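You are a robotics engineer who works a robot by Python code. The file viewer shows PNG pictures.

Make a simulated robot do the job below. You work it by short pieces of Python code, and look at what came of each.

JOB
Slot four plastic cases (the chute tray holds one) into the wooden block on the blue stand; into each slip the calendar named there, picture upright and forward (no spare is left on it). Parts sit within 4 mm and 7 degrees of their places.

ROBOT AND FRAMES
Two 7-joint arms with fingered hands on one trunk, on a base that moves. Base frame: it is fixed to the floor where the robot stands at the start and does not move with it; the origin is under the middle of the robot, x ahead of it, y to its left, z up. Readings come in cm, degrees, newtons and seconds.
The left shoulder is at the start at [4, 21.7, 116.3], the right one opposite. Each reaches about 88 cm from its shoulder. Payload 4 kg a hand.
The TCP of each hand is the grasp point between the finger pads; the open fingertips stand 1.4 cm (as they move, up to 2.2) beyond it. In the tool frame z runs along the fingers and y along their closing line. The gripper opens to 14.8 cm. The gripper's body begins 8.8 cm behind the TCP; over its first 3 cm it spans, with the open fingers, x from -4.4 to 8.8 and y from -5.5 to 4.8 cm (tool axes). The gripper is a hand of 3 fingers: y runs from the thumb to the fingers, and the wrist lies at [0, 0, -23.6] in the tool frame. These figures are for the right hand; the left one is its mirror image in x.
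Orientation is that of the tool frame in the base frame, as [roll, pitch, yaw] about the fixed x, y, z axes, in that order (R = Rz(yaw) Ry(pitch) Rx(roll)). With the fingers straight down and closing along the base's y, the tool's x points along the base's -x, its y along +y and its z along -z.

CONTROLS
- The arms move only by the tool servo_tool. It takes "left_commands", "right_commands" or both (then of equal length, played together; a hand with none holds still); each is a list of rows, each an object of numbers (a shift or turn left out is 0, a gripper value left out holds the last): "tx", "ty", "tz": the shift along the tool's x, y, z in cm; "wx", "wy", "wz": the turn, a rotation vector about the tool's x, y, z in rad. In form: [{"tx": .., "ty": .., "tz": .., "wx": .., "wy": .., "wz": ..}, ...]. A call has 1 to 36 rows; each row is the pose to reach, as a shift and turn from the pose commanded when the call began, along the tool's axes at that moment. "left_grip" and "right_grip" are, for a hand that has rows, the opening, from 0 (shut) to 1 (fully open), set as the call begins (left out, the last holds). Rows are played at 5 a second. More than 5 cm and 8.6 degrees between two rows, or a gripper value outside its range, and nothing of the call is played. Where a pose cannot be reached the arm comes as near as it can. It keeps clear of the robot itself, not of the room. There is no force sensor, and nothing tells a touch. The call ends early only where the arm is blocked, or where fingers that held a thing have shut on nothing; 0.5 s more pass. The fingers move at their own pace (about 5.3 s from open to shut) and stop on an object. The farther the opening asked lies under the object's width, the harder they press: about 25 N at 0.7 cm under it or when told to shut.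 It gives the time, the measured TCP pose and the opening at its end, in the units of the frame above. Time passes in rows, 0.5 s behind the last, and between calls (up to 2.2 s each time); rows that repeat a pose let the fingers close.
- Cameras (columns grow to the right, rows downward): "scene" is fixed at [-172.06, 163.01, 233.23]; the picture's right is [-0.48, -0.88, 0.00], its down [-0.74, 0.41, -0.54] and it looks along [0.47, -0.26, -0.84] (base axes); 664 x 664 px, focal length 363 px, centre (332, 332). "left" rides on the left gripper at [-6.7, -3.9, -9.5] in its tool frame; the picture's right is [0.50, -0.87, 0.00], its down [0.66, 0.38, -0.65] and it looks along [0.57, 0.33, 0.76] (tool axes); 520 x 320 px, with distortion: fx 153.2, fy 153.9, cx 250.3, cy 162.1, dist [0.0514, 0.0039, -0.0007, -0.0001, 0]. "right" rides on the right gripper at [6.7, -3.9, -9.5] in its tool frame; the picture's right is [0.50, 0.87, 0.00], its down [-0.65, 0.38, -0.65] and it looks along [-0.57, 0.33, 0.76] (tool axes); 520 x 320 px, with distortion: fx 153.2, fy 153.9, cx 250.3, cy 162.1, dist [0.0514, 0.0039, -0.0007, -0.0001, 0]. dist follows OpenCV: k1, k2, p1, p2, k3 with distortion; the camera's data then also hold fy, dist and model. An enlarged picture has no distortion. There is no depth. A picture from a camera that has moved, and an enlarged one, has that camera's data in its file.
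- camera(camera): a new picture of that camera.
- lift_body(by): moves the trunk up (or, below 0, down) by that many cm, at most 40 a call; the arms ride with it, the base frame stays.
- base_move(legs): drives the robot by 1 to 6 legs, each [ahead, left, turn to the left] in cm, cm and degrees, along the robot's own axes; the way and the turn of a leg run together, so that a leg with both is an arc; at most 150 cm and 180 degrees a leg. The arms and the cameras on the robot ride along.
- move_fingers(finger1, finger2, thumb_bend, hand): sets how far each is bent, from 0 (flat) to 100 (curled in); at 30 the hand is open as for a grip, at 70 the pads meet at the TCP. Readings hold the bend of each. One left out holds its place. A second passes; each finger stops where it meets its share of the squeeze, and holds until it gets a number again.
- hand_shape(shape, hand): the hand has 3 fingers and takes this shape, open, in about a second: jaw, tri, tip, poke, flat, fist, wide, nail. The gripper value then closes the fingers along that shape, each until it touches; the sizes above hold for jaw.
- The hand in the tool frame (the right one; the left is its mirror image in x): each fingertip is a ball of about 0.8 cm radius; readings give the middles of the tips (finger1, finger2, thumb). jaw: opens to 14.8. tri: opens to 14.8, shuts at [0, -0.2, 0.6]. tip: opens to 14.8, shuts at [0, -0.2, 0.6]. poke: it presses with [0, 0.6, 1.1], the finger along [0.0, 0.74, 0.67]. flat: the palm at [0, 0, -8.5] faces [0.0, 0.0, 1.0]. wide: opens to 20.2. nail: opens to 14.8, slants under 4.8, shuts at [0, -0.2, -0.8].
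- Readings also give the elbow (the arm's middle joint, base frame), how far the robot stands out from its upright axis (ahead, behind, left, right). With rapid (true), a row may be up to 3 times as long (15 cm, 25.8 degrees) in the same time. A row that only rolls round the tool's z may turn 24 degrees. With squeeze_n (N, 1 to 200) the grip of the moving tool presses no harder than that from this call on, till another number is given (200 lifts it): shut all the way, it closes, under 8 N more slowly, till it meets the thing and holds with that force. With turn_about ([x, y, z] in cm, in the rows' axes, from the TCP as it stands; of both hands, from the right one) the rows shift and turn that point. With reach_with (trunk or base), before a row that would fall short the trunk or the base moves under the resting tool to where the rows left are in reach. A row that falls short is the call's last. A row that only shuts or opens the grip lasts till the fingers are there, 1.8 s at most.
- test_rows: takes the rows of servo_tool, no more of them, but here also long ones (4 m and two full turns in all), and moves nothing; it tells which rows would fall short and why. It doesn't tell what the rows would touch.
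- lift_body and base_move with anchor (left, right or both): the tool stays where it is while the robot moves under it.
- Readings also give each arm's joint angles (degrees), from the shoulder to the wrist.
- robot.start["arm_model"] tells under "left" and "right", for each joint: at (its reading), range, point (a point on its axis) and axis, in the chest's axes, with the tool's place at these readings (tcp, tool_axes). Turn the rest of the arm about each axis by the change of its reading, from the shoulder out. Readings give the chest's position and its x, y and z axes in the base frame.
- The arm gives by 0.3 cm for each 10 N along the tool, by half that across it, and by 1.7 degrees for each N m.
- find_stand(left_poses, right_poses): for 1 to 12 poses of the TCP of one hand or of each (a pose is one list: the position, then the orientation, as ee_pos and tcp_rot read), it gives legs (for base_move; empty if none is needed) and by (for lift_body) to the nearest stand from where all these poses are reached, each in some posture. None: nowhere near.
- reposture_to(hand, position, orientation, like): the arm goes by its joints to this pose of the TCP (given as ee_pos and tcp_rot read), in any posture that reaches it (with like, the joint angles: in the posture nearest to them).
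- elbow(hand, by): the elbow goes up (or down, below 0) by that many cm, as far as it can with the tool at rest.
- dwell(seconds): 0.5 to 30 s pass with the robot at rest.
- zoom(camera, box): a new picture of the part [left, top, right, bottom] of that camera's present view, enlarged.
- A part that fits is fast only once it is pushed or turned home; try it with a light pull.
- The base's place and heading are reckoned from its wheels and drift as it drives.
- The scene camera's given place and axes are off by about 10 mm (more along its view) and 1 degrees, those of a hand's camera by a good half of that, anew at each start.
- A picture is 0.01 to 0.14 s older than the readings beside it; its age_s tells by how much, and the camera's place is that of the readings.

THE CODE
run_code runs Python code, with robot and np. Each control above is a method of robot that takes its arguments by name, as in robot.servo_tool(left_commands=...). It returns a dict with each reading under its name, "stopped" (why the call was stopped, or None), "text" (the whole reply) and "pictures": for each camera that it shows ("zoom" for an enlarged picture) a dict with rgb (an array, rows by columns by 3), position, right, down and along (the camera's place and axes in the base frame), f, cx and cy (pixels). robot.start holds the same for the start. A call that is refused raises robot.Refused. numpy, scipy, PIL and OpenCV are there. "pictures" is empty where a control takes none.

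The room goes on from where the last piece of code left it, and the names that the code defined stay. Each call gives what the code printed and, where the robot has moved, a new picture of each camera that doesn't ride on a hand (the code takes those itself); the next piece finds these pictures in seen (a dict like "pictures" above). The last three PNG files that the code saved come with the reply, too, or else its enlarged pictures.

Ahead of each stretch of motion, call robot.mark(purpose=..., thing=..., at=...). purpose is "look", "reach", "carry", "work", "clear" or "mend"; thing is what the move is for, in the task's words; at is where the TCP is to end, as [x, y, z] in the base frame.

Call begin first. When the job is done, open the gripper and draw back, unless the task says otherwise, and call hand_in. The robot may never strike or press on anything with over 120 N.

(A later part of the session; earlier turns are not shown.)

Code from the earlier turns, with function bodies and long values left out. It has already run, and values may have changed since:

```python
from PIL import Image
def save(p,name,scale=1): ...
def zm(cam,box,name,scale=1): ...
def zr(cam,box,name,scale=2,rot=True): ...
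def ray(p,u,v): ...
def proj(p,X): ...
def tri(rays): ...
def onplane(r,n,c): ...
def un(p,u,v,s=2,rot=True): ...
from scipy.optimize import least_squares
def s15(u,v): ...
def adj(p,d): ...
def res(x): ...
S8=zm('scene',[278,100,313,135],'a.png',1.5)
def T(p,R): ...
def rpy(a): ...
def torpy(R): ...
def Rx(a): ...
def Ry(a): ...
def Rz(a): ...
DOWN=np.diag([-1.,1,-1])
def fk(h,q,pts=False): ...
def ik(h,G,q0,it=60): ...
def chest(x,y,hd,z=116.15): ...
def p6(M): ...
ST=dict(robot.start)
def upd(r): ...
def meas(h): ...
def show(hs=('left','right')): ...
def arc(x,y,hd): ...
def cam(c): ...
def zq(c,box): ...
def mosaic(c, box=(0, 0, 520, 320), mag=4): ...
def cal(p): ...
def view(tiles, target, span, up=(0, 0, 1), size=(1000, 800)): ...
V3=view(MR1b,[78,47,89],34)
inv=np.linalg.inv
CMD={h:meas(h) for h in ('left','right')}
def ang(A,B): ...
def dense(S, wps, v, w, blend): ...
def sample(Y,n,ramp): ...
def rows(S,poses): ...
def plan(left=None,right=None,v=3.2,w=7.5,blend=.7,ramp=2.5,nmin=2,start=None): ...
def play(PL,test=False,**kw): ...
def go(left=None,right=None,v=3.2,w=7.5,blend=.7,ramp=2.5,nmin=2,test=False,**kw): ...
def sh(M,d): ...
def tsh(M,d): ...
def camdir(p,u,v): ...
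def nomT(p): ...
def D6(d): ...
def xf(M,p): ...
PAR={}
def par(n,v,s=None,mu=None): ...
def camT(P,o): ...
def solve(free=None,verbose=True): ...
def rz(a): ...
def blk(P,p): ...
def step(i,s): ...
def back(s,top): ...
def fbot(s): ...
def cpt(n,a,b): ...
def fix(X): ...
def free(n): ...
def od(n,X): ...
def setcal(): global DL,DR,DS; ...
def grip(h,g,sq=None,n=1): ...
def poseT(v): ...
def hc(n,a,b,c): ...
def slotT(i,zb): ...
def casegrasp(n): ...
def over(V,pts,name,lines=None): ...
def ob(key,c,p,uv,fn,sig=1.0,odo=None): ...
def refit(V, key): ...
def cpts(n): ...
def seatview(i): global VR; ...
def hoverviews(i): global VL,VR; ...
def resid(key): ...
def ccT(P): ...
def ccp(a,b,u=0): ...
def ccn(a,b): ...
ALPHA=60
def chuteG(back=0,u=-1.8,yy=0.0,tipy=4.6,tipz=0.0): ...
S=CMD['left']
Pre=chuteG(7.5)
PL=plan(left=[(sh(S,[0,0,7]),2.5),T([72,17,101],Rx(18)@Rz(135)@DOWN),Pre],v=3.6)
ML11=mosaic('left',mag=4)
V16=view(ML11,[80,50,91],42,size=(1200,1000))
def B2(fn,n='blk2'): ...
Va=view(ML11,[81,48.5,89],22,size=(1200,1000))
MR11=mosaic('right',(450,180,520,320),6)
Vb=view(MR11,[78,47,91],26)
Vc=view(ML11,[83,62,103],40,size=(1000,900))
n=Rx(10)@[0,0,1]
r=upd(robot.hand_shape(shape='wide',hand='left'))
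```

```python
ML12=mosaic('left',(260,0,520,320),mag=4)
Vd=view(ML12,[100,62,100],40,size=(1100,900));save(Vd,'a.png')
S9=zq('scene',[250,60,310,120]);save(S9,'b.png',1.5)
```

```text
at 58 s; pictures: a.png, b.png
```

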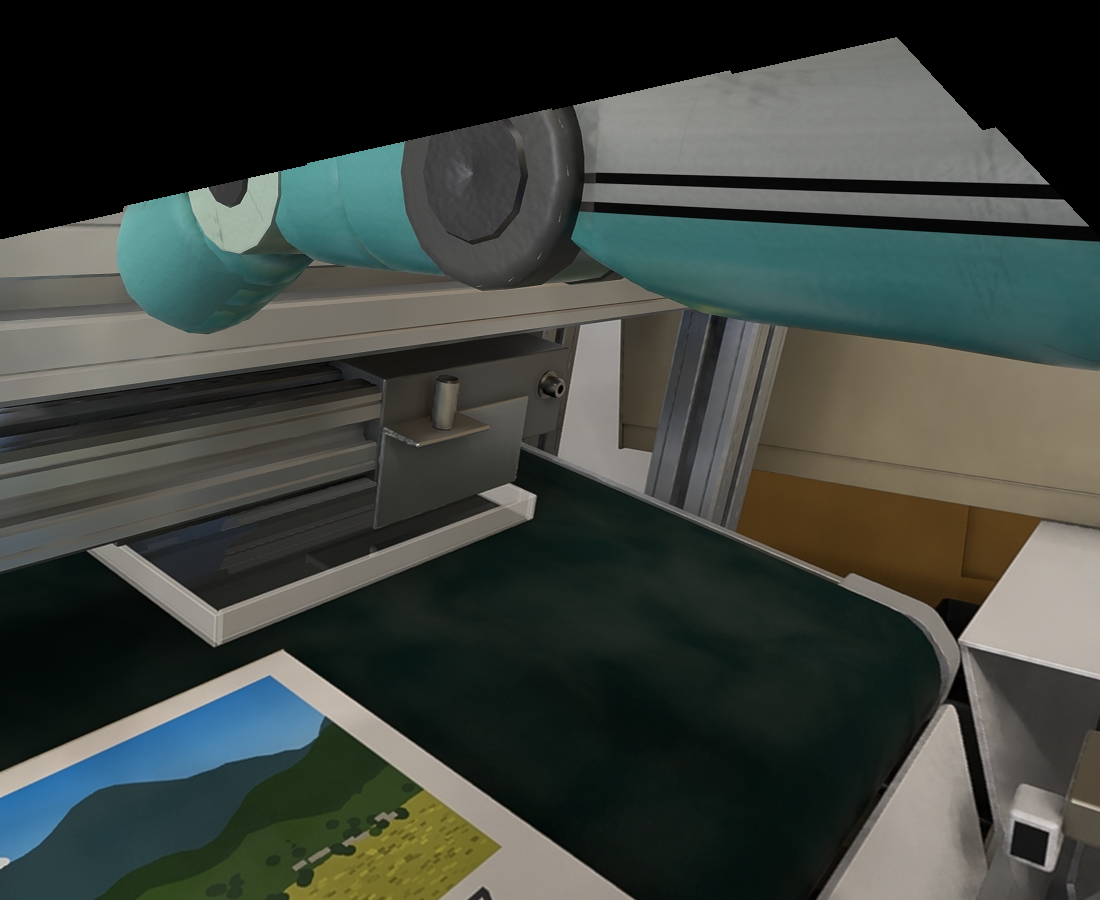

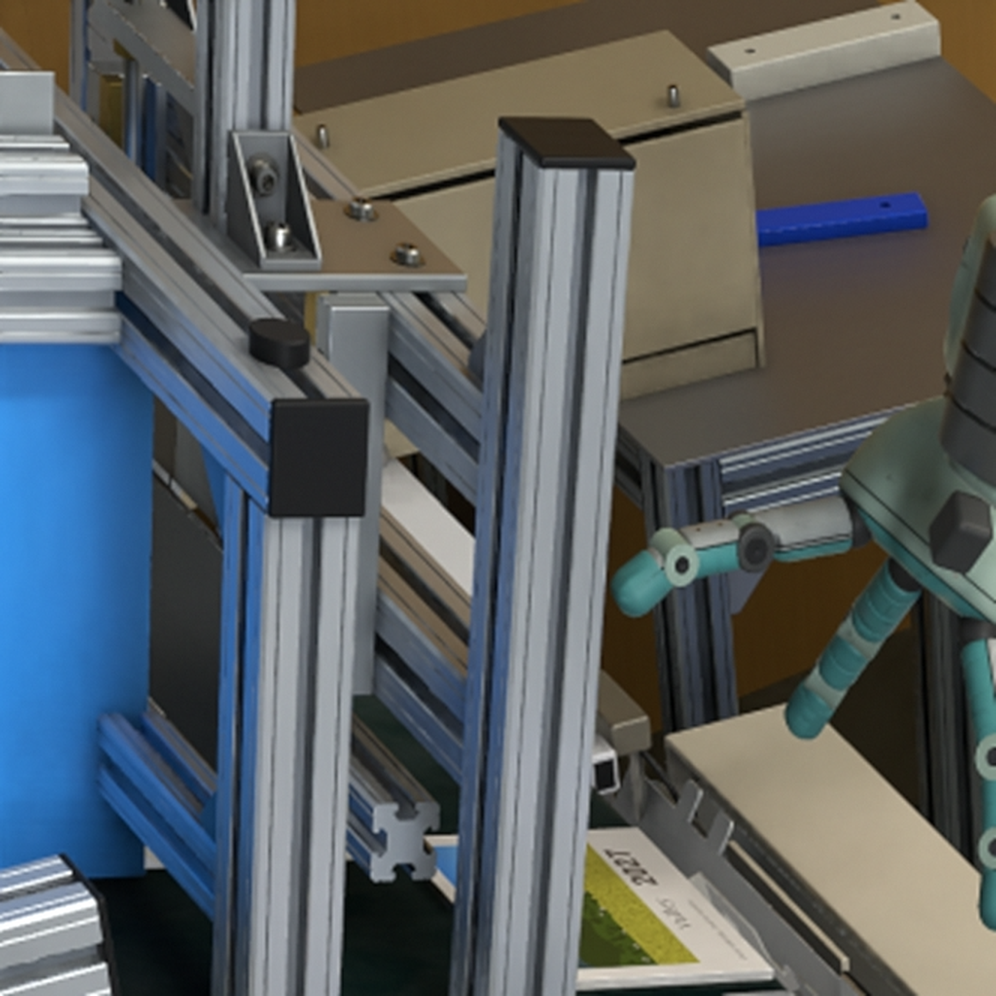

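```python
n=Rx(10)@[0,0,1]
for uv in [(645,494),(704,520),(736,532)]: print(onplane(ray(Vd,*uv),n,n@PAR['valley']-.2))
pf=onplane(ray(Vd,704,520),n,n@PAR['valley']-.2)
print('crossbar low back/front end',onplane(ray(Vd,684,311),[1,0,0],pf[0]+.5),onplane(ray(Vd,745,322),[1,0,0],pf[0]+.5))
for y in (61,62,63,66): print(y,onplane(ray(Vd,0,405),[0,1,0],y),onplane(ray(Vd,0,280),[0,1,0],y))
ALPHA=63
Gc=chuteG(0,u=-1.9,yy=-.29,tipy=4.59,tipz=.09)
Mi=inv(ccT(PAR))
for nm,p in [('f wide',[9.45,5.5,-1.07]),('f 15',[8.57,4.95,-.36]),('f contact',[7.95,4.59,.09]),('thumb',[0,-10.9,-1.3])]: print(nm,xf(Gc,p),xf(Mi@Gc,p))
print(Gc[:3,3],meas('left')[:3,3]-CMD['left'][:3,3],(nomT(Va)@D6(PAR['left'])@D6(PAR['n_L11'])@inv(nomT(Va)@D6(PAR['left']))@np.r_[81.3,48,90,1])[:3])
```

```text
[108.227  62.948  95.742]
[107.978  59.884  95.202]
[108.05   58.431  94.945]
crossbar low back/front end [108.478  61.462 103.889] [108.478  58.713 103.604]
61 [ 81.796  61.    104.187] [ 82.101  61.    106.399]
62 [ 82.19   62.    104.007] [ 82.513  62.    106.346]
63 [ 82.585  63.    103.827] [ 82.925  63.    106.292]
66 [ 83.769  66.    103.288] [ 84.161  66.    106.131]
f wide [90.755 46.74  89.522] [ 9.45  -1.737 -2.184]
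f 15 [89.879 47.638 89.442] [ 8.57  -0.854 -2.016]
f contact [89.261 48.215 89.4  ] [ 7.95 -0.29 -1.9 ]
thumb [ 81.349  57.765 101.699] [ 0.     5.504 12.533]
[81.324 51.303 92.826] [-0.095  0.014  0.3  ] [81.303 47.948 89.995]
at 58 s; pictures: none, as the robot has not moved
```

```python
ALPHA=67
Gc=sh(chuteG(0,u=-1.9,yy=-.29,tipy=4.59,tipz=.09),[.09,0.0,-.27])
r=go(left=[tsh(Gc,[0,0,-3]),Gc],test=True); assert 'every row is in reach' in r['text']
r=upd(robot.move_fingers(finger1=15,finger2=15,thumb_bend=47,hand='left'));show(['left'])
tp=np.array(ST['left_fingertips']); print(xf(inv(ccT(PAR))@Gc,tp),xf(Gc,tp))
assert min(abs(tp[:2,0]))>8.35
go(left=[(tsh(Gc,[0,0,-3]),2),(Gc,.9)],ramp=2);show(['left'])
def chuteviews():
    global Va,Vb,MLc
    MLc=mosaic('left',(0,0,390,320),mag=4)
    Va=view(MLc,xf(meas('left'),[-3,4.5,0]),24,size=(1200,1100));save(Va,'a.png')
    MRc=mosaic('right',(450,180,520,320),6)
    Vb=view(MRc,[78,47,92],24);save(Vb,'b.png')
    print('tips in case frame',xf(inv(ccT(PAR))@meas('left'),ST['left_fingertips']))
chuteviews()
```

```text
5 every row is in reach
left fingertips at the last pose, as now bent (base frame): [[71.7, 46.7, 89.4], [90.6, 46.7, 89.5], [81.2, 56.8, 102.3]]
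t 59.3 stopped None base [11.54, 11.56, -25.2] chest [12.1, 11.25, 116.05]
left [81.2, 46.66, 98.28] [-136.4, 0.4, -0.3] w 14.34 bend [15.0, 15.0, 13.0] tips [[-8.69, 5.04, -0.39], [8.64, 4.97, -0.44], [0.02, -8.35, 0.56]] q [107.7, 53.2, -124.0, 70.4, -153.5, 128.6, 81.2] elb [57.22, 44.67, 121.9]
[[-8.6   -0.834 -2.386]
 [ 8.73  -0.852 -2.302]
 [ 0.11   5.273  9.568]] [[72.709 47.626 89.081]
 [90.039 47.561 89.167]
 [81.455 56.732 98.911]]
left rows 8 err [-0.143 -0.177  0.28 ] [-0.137 -0.099 -0.07 ]
t 61.5 stopped None base [11.54, 11.56, -25.2] chest [12.1, 11.26, 116.05]
left [81.27, 50.88, 93.04] [-129.0, -0.1, -0.3] w 14.02 bend [15.0, 15.0, 19.0] tips [[-8.69, 5.04, -0.39], [8.64, 4.97, -0.44], [0.03, -7.89, 0.56]] q [99.1, 54.1, -124.5, 67.9, -157.1, 122.5, 87.0] elb [57.55, 44.91, 118.19]
tips in case frame [[-8.74  -1.077 -2.172]
 [ 8.59  -1.124 -2.065]
 [-0.025  4.863  9.356]]
at 62 s; pictures: scene, a.png, b.png
```

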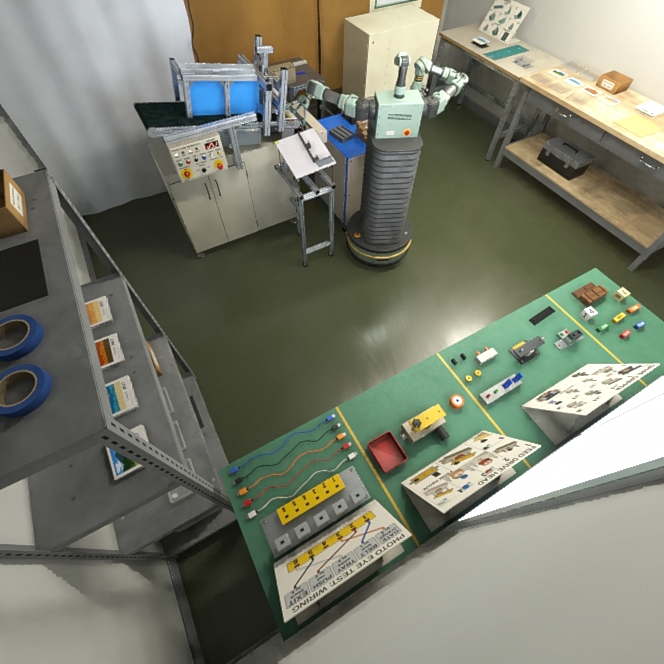

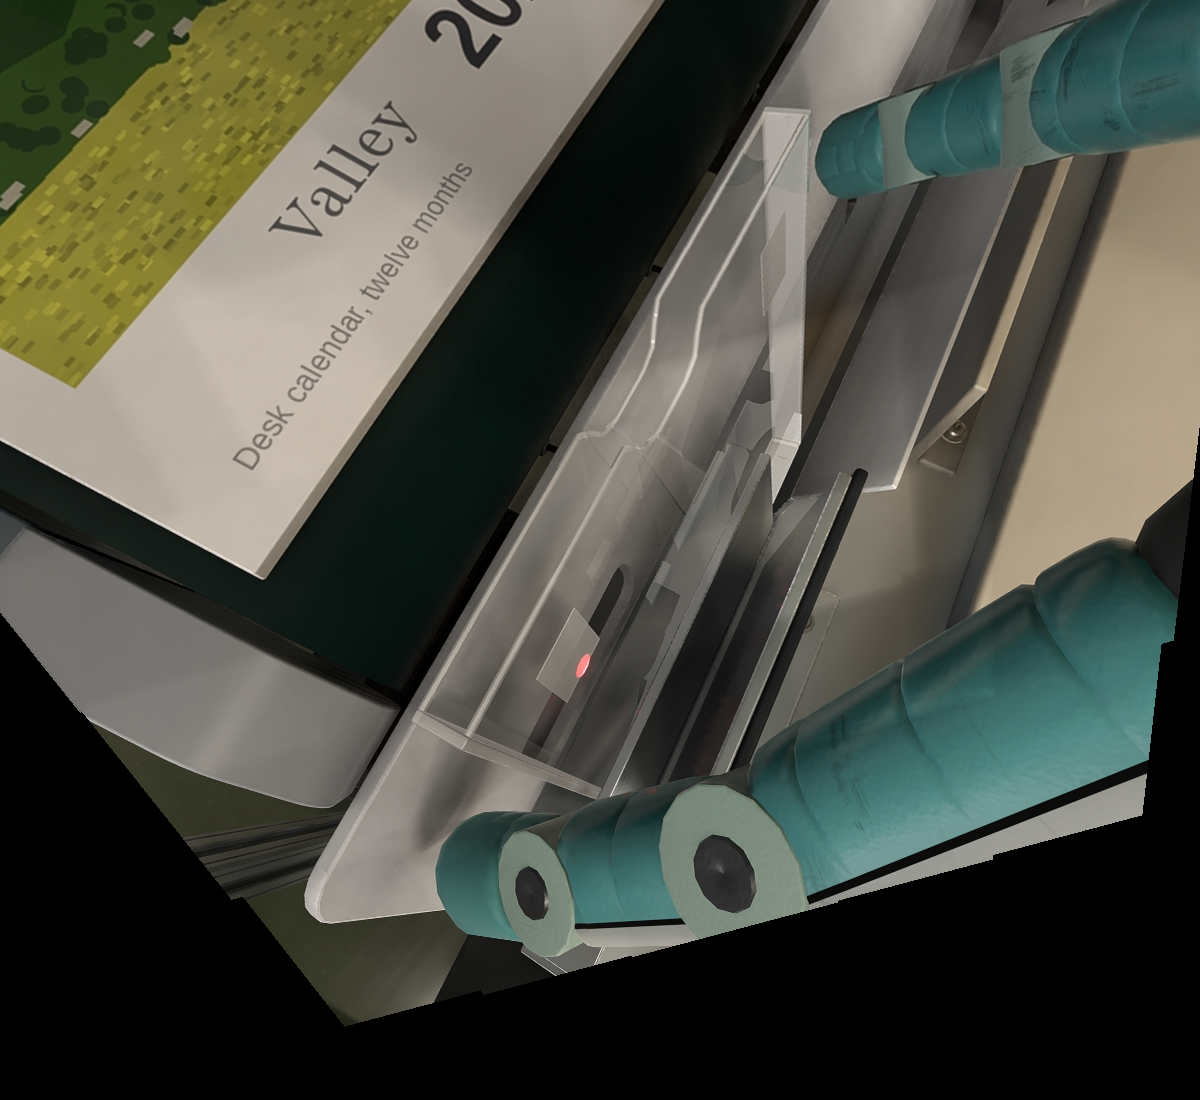

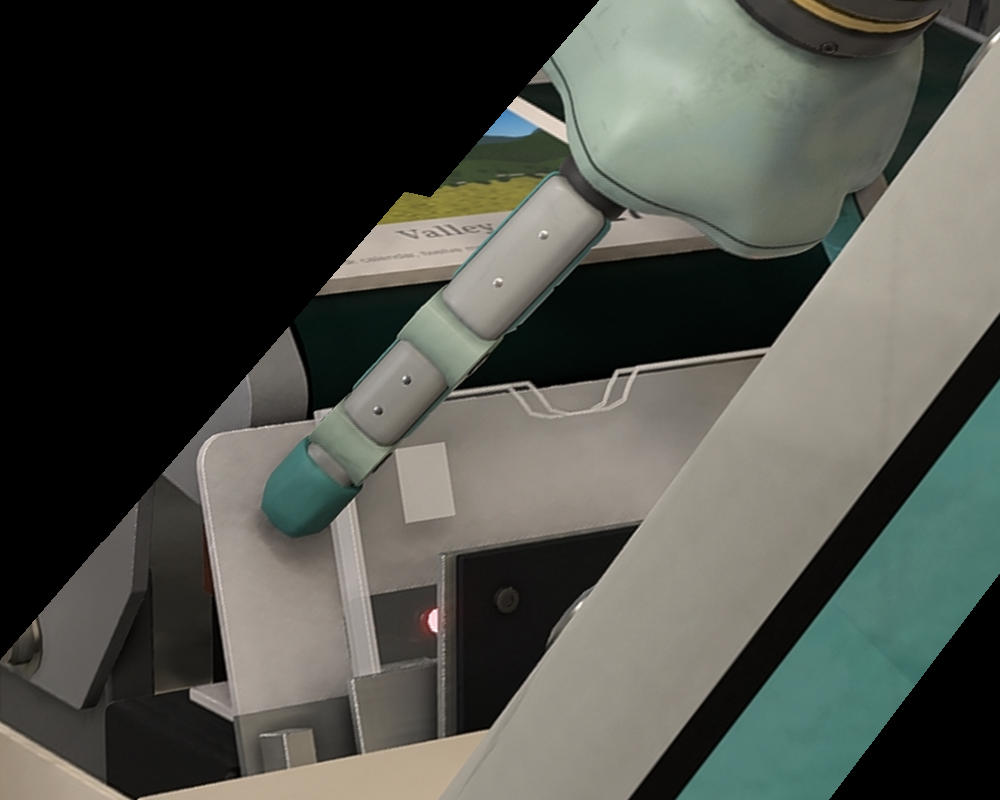

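```python
for uv,fn in [((466,749),ccp(-1,-1)),((411,722),ccp(-1,1)),((810,111),ccp(1,-1)),((763,108),ccp(1,1)),((800,445),lambda P:ccp(1,-1,-P['ch'][0])(P)),((264,578),free('valleyN'))]: ob('L13','left',Va,uv,fn,1.6)
solve(verbose=False);setcal();resid('L13')
def truepose(V,key):
    N=nomT(V)@D6(PAR[V['cam']]); return N@D6(PAR['n_'+key])@inv(N)@V['src']['tcp']
Mt=truepose(Va,'L13')
print(PAR['cc'],PAR['n_L13'],PAR['left'])
print(xf(inv(ccT(PAR))@Mt,ST['left_fingertips']),xf(inv(ccT(PAR))@Mt,[[-7.95,4.59,.12],[7.95,4.59,.12]]))
print(proj(refit(Va,'L13'),xf(Mt,ST['left_fingertips'])[:2]),Va['f'])
save(cam('left'),'l.png',2)
S9=zq('scene',[265,75,325,135]);save(S9,'b.png',1.5)
print(ST['text'])
```

```text
L13 [1.5, 0.9, 0.7, 0.7, 1.7, 0.5]
[81.342 49.053 91.152 15.95  -0.178] [-0.03  -0.03  -0.03  -0.035 -0.004  0.062] [ 0.072 -0.17   0.755 -0.066  0.102 -0.542]
[[-8.821 -1.072 -2.178]
 [ 8.509 -1.154 -2.083]
 [-0.087  4.83   9.355]] [[-8.079 -0.429 -1.963]
 [ 7.821 -0.487 -1.953]]
[[495.176 878.181]
 [854.409 163.501]] 661.3430148039841
t: 61.5
left_ee_pos: [81.27, 50.88, 93.04]
left_tcp_rot: [-129.0, -0.1, -0.3]
left_grip_width: 14.02
left_shape: fingers
left_bend: [15.0, 15.0, 19.0]
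left_fingertips: [[-8.69, 5.04, -0.39], [8.64, 4.97, -0.44], [0.03, -7.89, 0.56]]
left_joint angles: [99.1, 54.1, -124.5, 67.9, -157.1, 122.5, 87.0]
left_elbow: [57.55, 44.91, 118.19]
right_ee_pos: [38.76, -24.77, 101.76]
right_tcp_rot: [-180.0, -0.1, 154.9]
right_grip_width: 14.8
right_shape: jaw
right_bend: [30.0, 30.0, 30.0]
right_fingertips: [[7.05, 4.12, 0.58], [-7.11, 4.05, 0.53], [-0.04, -8.19, 0.54]]
right_joint angles: [92.0, 47.8, -73.2, 123.4, -126.8, 131.7, 119.1]
right_elbow: [19.61, -43.81, 118.23]
left joints allow a turn about the tool's z of: [270.0, -90.0]
trunk travel left (down, up): [-33.3, 17.3]
robot x, y, heading: [11.54, 11.56, -25.2]
stands out: [59.6, 27.6, 71.6, 53.8]
chest position: [12.1, 11.26, 116.05]
chest axes: [[0.9055, -0.4244, -0.0043], [0.4244, 0.9055, -0.0008], [0.0043, -0.0011, 1.0]]
at 62 s; pictures: l.png, b.png
```

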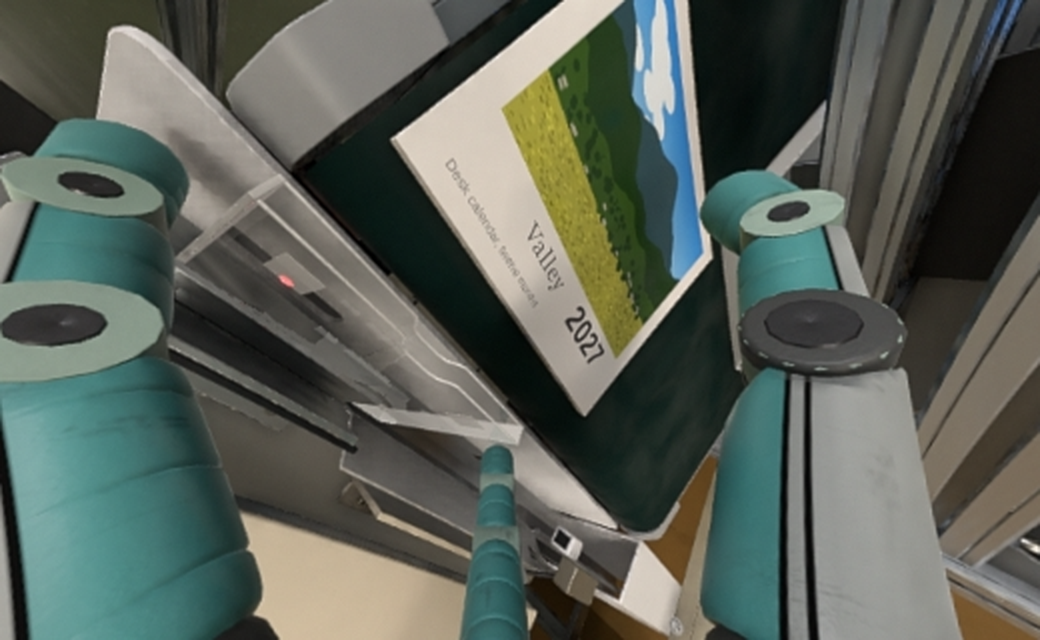

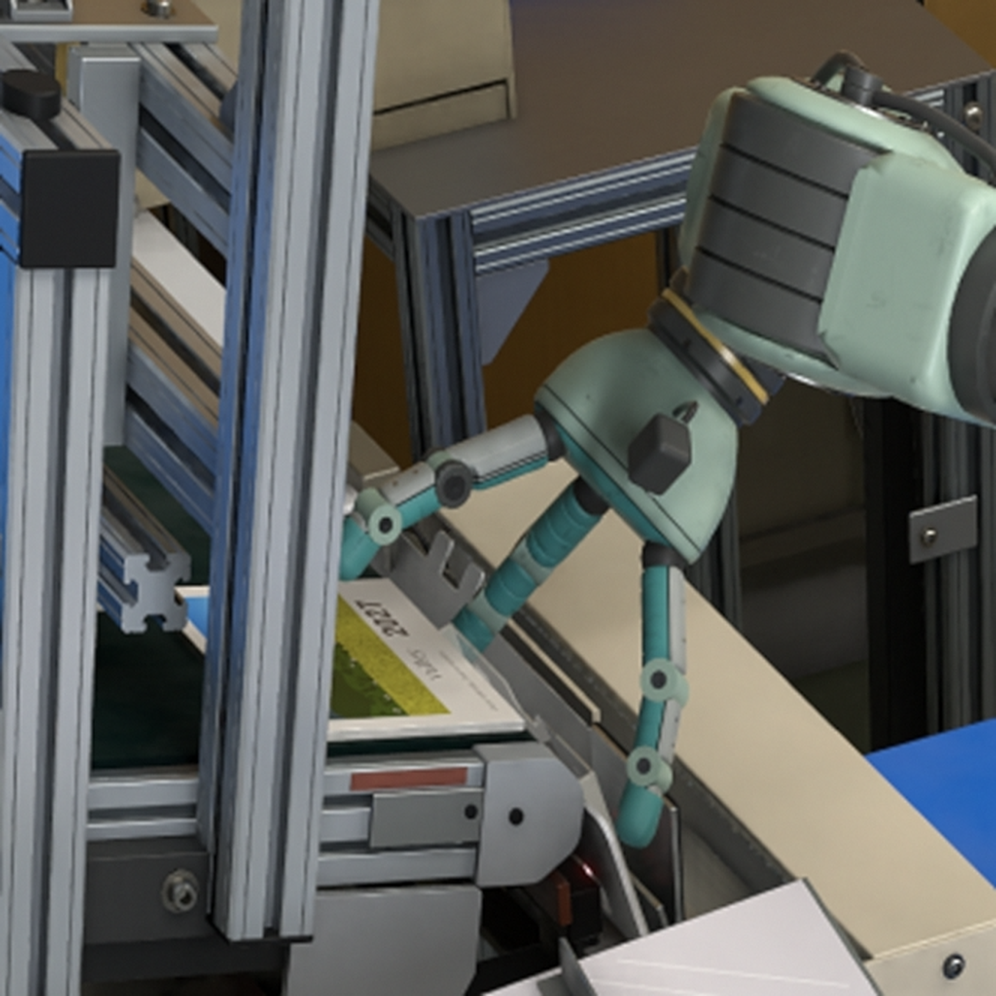

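```python
r=upd(robot.move_fingers(thumb_bend=36,hand='left'));show(['left'])
r=upd(robot.move_fingers(finger1=33,finger2=33,hand='left'));show(['left'])
print(r['text'][:300])
chuteviews()
```

```text
t 62.9 stopped None base [11.54, 11.56, -25.2] chest [12.1, 11.26, 116.05]
left [81.31, 50.83, 93.06] [-129.0, -0.1, -0.3] w 14.41 bend [15.0, 15.0, 22.0] tips [[-8.69, 5.04, -0.39], [8.64, 4.97, -0.44], [-0.04, -8.45, 0.32]] q [99.0, 54.0, -124.5, 67.8, -157.0, 122.5, 87.0] elb [57.68, 44.99, 118.2]
t 64.1 stopped None base [11.54, 11.56, -25.2] chest [12.11, 11.21, 116.05]
left [81.33, 50.7, 93.12] [-129.1, -0.1, -0.2] w 13.23 bend [24.0, 24.0, 23.0] tips [[-7.81, 4.26, 0.17], [7.84, 4.42, 0.19], [-0.09, -8.11, 0.39]] q [99.1, 53.9, -124.4, 67.8, -157.0, 122.5, 87.0] elb [57.68, 44.99, 118.2]
t: 64.1
left_ee_pos: [81.33, 50.7, 93.12]
left_tcp_rot: [-129.1, -0.1, -0.2]
left_grip_width: 13.23
left_shape: fingers
left_bend: [24.0, 24.0, 23.0]
left_fingertips: [[-7.81, 4.26, 0.17], [7.84, 4.42, 0.19], [-0.09, -8.11, 0.39]]
left_joint angles: [99.1, 53.9, -124.4, 67.8, -157.0, 122.5, 87.0]
le
tips in case frame [[-7.822 -0.469 -1.651]
 [ 7.828 -0.527 -1.781]
 [-0.116  4.59   9.649]]
at 64 s; pictures: scene, a.png, b.png
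```

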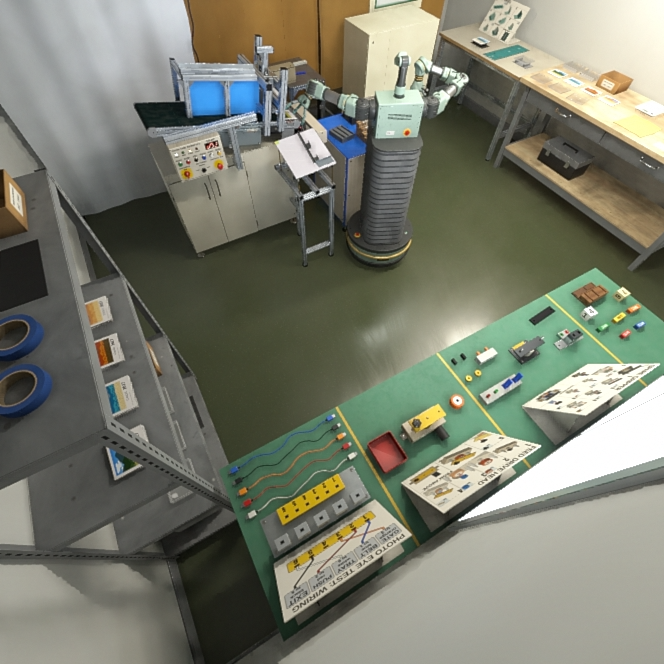

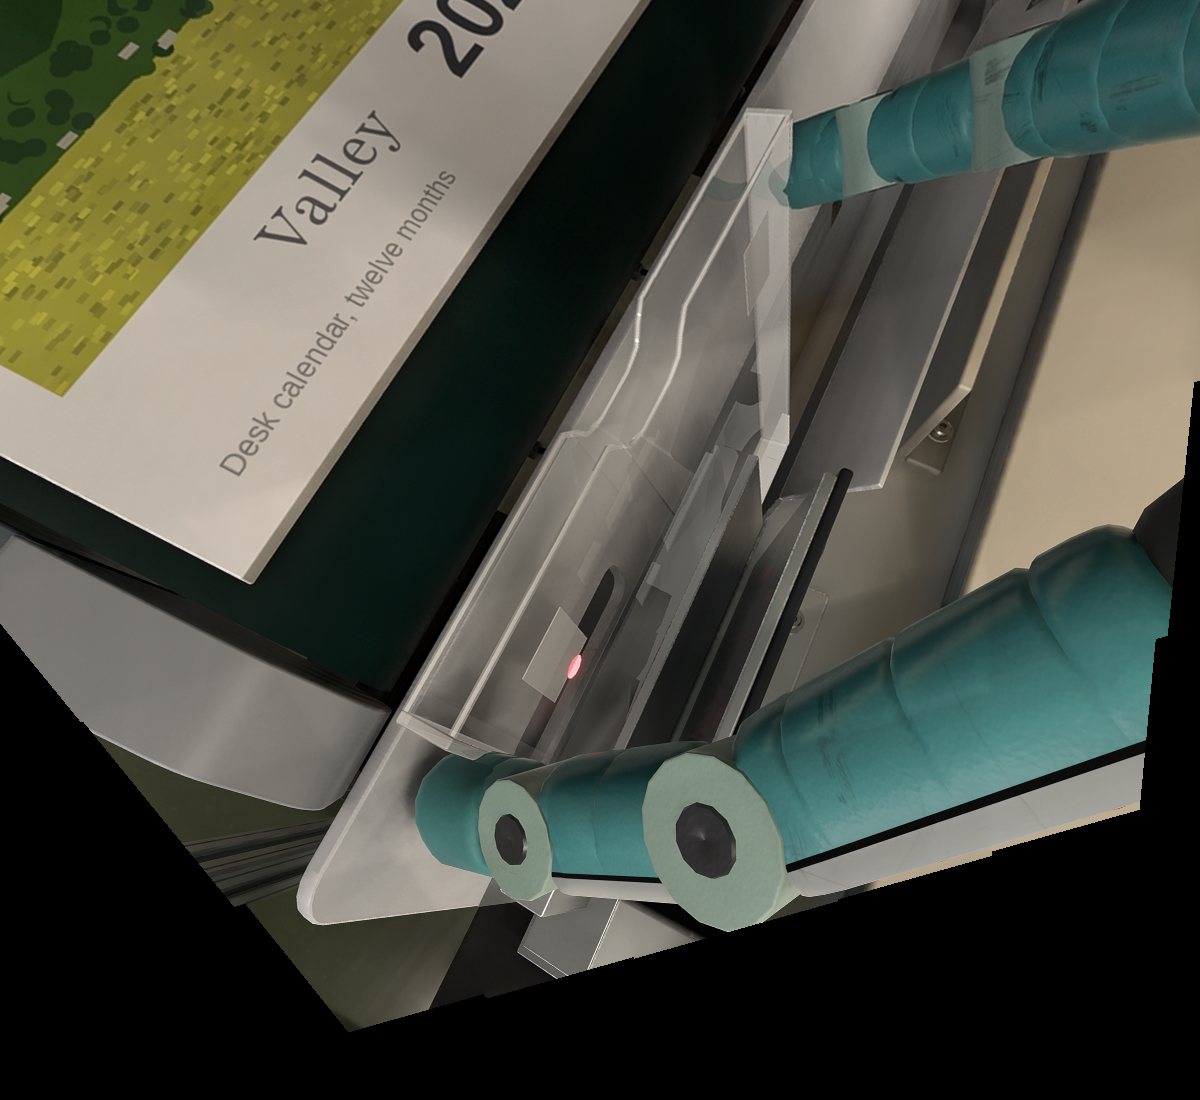

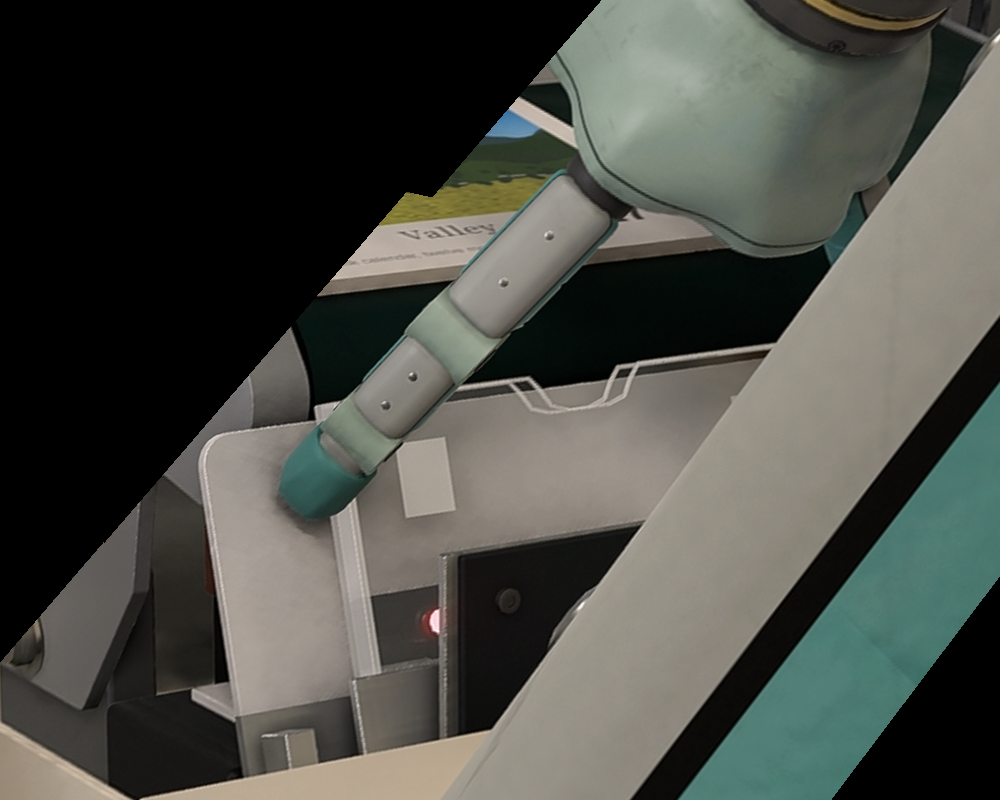

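```python
robot.mark(purpose='carry',thing='fourth plastic case from the chute tray into the DUNES slot',at=[69.0,-4.2,93.5])
Mc=ccT(PAR);U=Mc[:3,2];Nb=Mc[:3,1];S=CMD['left']
go(left=[(sh(S,U*.6-Nb*.15),.6),(sh(S,U*3.6-Nb*.25),.8)],ramp=2);show(['left'])
chuteviews()
```

```text
left rows 7 err [ 0.015 -0.346  0.189] [-0.037 -0.1   -0.07 ]
t 65.8 stopped None base [11.54, 11.56, -25.2] chest [12.1, 11.27, 116.05]
left [81.43, 51.46, 96.48] [-128.9, -0.1, -0.3] w 13.18 bend [24.0, 24.0, 31.0] tips [[-7.81, 4.26, 0.17], [7.82, 4.24, 0.22], [-0.09, -8.11, 0.39]] q [104.6, 55.0, -127.1, 69.2, -158.0, 125.4, 83.0] elb [57.07, 45.43, 120.26]
tips in case frame [[-7.729 -0.634  1.787]
 [ 7.901 -0.62   1.803]
 [-0.009  4.372 13.101]]
at 66 s; pictures: scene, a.png, b.png
```

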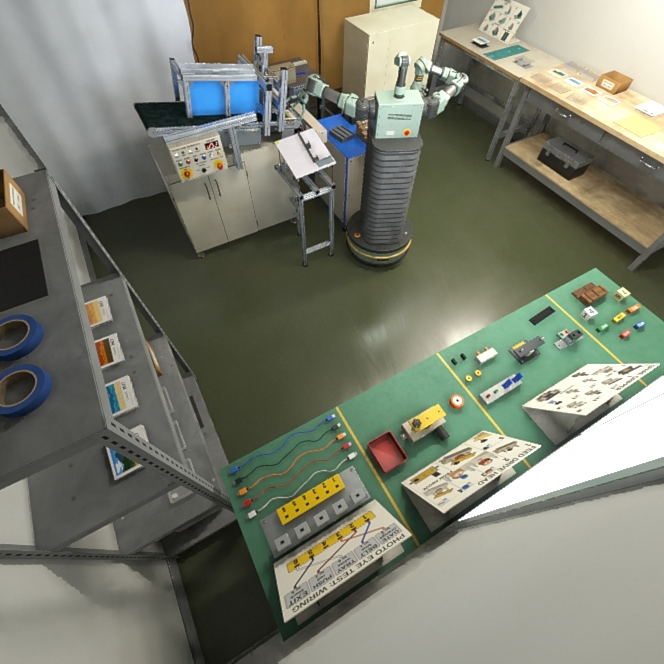

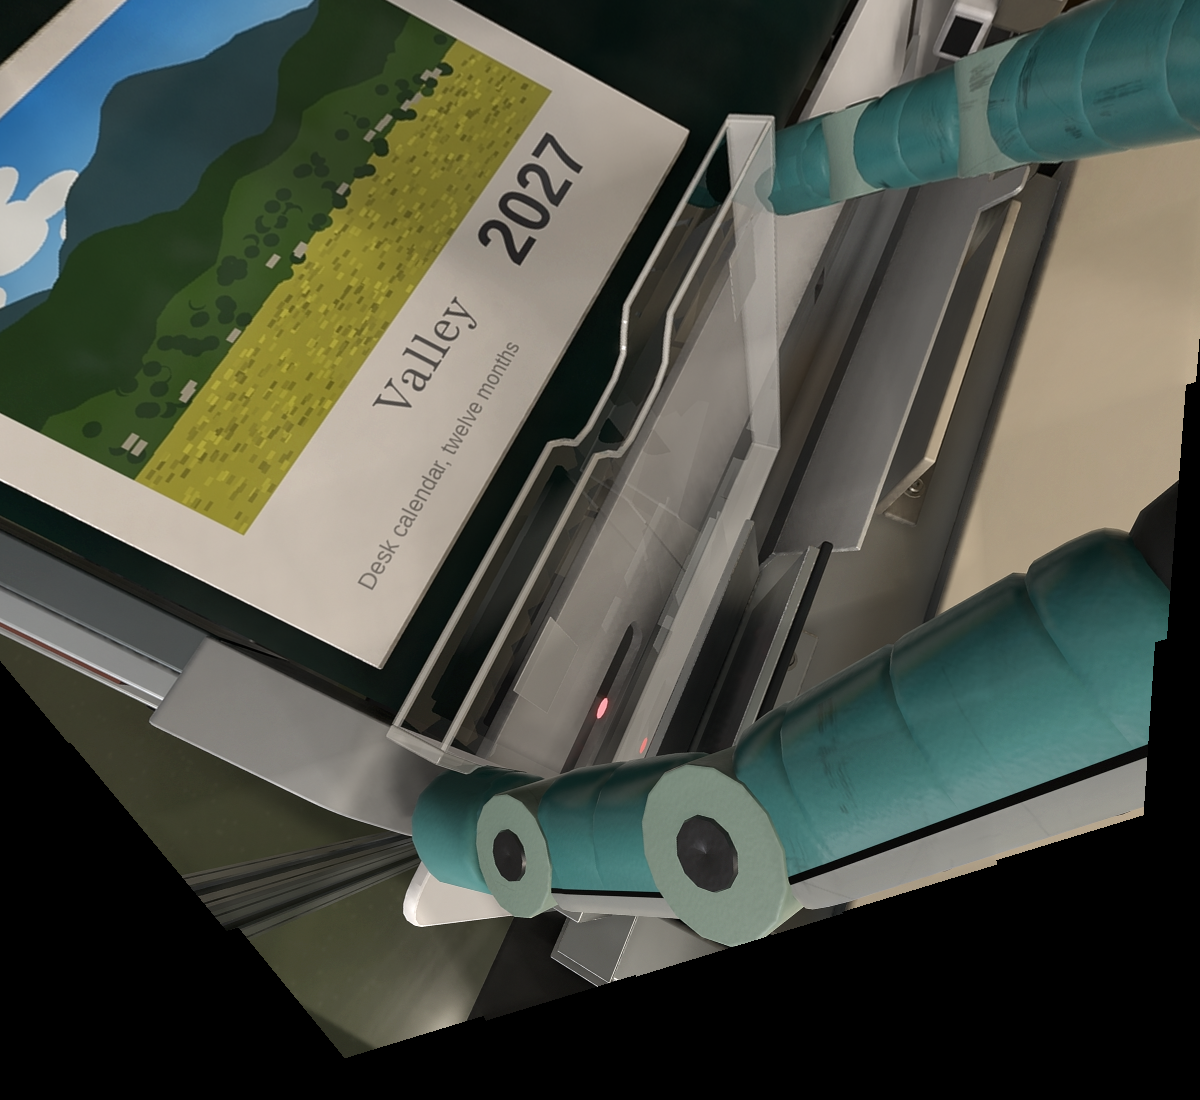

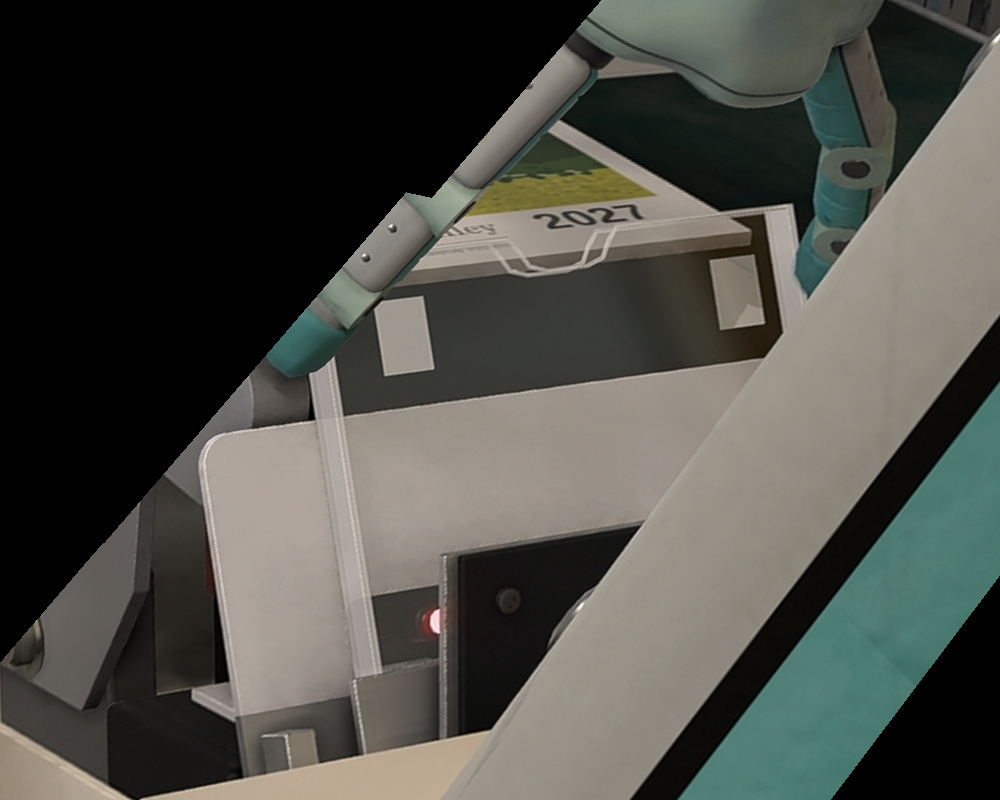

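```python
def toolview(tiles,tgt,span,up,size=(900,800)):
    M=tiles[0]['tcp'];return view(tiles,xf(M,tgt),span,up=M[:3,:3]@np.array(up,float),size=size)
def fitpose(M0,items):
    def f(x):
        M=M0@D6(x);return np.concatenate([(proj(V,xf(M,p))[0]-uv) for V,uv,p in items])
    s=least_squares(f,np.zeros(6));print('fit px',np.linalg.norm(s.fun.reshape(-1,2),axis=1).round(1));return M0@D6(s.x)
w2,t2,hh=PAR['cd'][0]/2,PAR['cd'][1]/2,PAR['ch'][0]
Mh=fitpose(sh(ccT(PAR),U*3.6),[(Va,(438,765),[-w2,-t2,0]),(Va,(386,735),[-w2,t2,0]),(Va,(774,117),[w2,-t2,0]),(Va,(727,115),[w2,t2,0]),(Va,(779,447),[w2,-t2,-hh])])
D=inv(ccT(PAR))@Mh;print('vs start',D[:3,3],torpy(D))
print('tips in held case frame',xf(inv(Mh)@meas('left'),ST['left_fingertips']))
print('valley',proj(Va,[PAR['valleyN'],PAR['valley']]))
Mz=mosaic('left',(20,40,170,150),6)+mosaic('left',(200,170,300,260),6)
save(toolview(Mz,[-7.4,4.3,.5],7,[0,0,1]),'a.png');save(toolview(Mz,[7.4,4.3,.5],7,[0,0,1]),'b.png')
MRc=mosaic('right',(460,230,520,320),8)
save(view(MRc,[81,49,93],16,size=(1200,700)),'c.png')
```

```text
fit px [1.  1.1 0.4 0.6 0.2]
vs start [-0.152 -0.069  3.662] [0.267 0.119 0.357]
tips in held case frame [[-7.577 -0.527 -1.888]
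 [ 8.053 -0.61  -1.839]
 [ 0.151  4.484  9.418]]
valley [[386.601 662.412]
 [690.979 128.109]]
at 66 s; pictures: a.png, b.png, c.png
```

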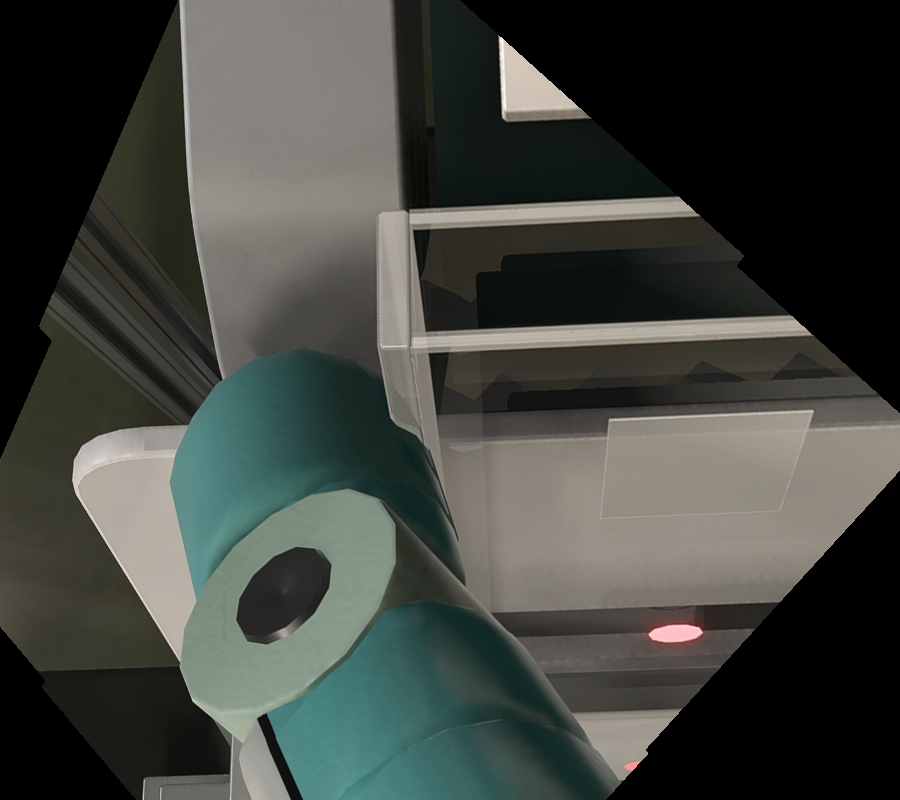

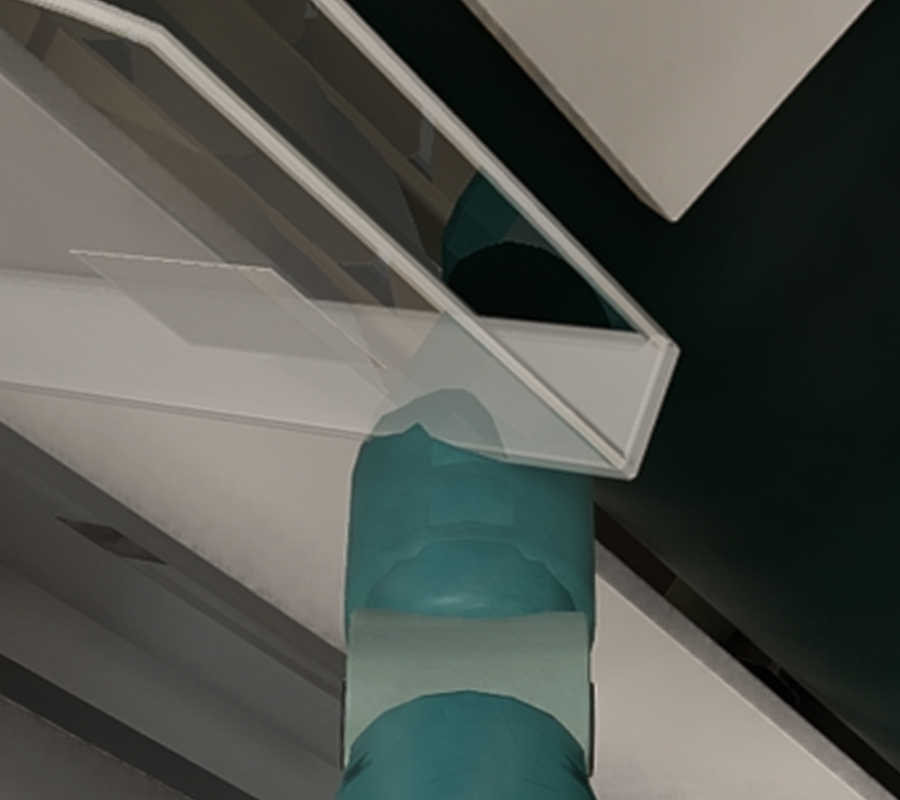

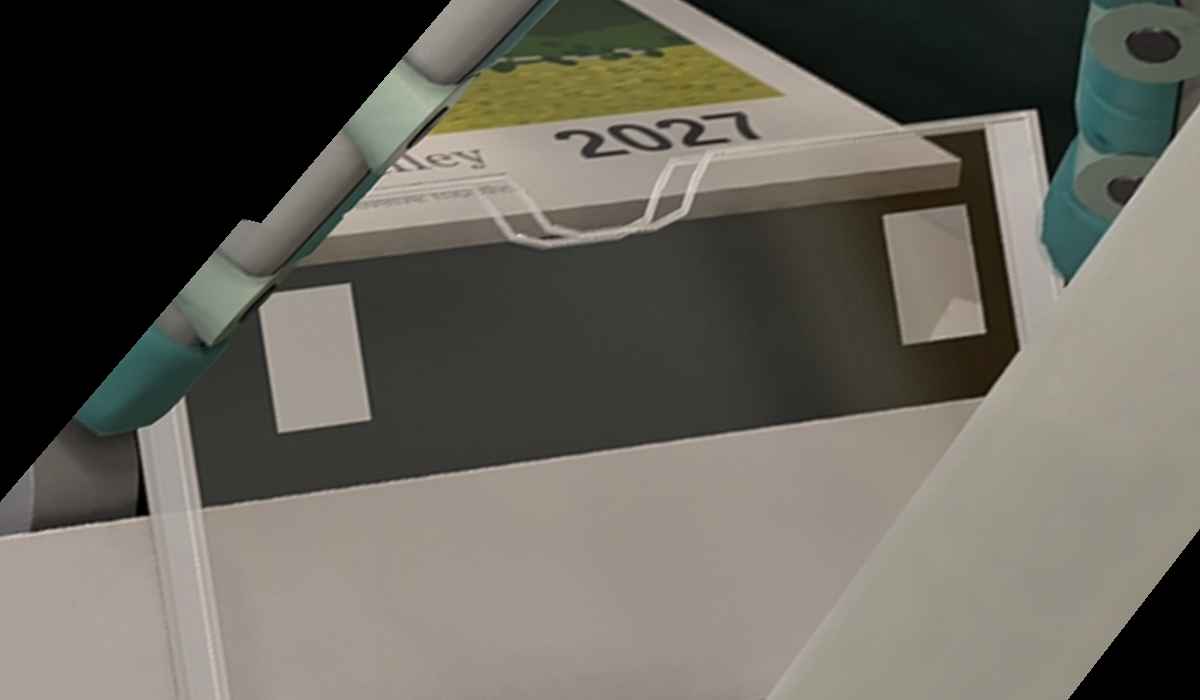

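```python
robot.mark(purpose='work',thing='seat the fingers deeper on the fourth plastic case',at=(CMD['left'][:3,3]+Nb*.8).tolist())
S=CMD['left']
go(left=[(sh(S,Nb*.8),.2)],ramp=1.5,squeeze_n=7);show(['left'])
chuteviews()
Mz=mosaic('left',(20,40,170,150),6)+mosaic('left',(200,170,300,260),6)
Image.fromarray(np.hstack([toolview(Mz,[-7.4,4.3,.5],7,[0,0,1])['rgb'][100:700,100:800],toolview(Mz,[7.4,4.3,.5],7,[0,0,1])['rgb'][100:700,100:800]])).save('c.png')
```

```text
left rows 6 err [-0.147 -0.405  0.319] [-0.337 -0.098 -0.07 ]
t 67.4 stopped None base [11.54, 11.55, -25.2] chest [12.15, 11.28, 116.11]
left [81.27, 52.17, 96.39] [-129.2, -0.1, -0.3] w 13.14 bend [23.0, 23.0, 31.0] tips [[-7.78, 4.43, 0.1], [7.9, 4.38, 0.12], [0.02, -7.92, 0.39]] q [104.6, 55.9, -126.8, 69.1, -158.0, 124.5, 82.7] elb [56.75, 46.07, 120.45]
tips in case frame [[-7.862 -0.08   1.775]
 [ 7.818 -0.081  1.83 ]
 [-0.061  5.042 13.016]]
at 67 s; pictures: scene, a.png, b.png, c.png
```

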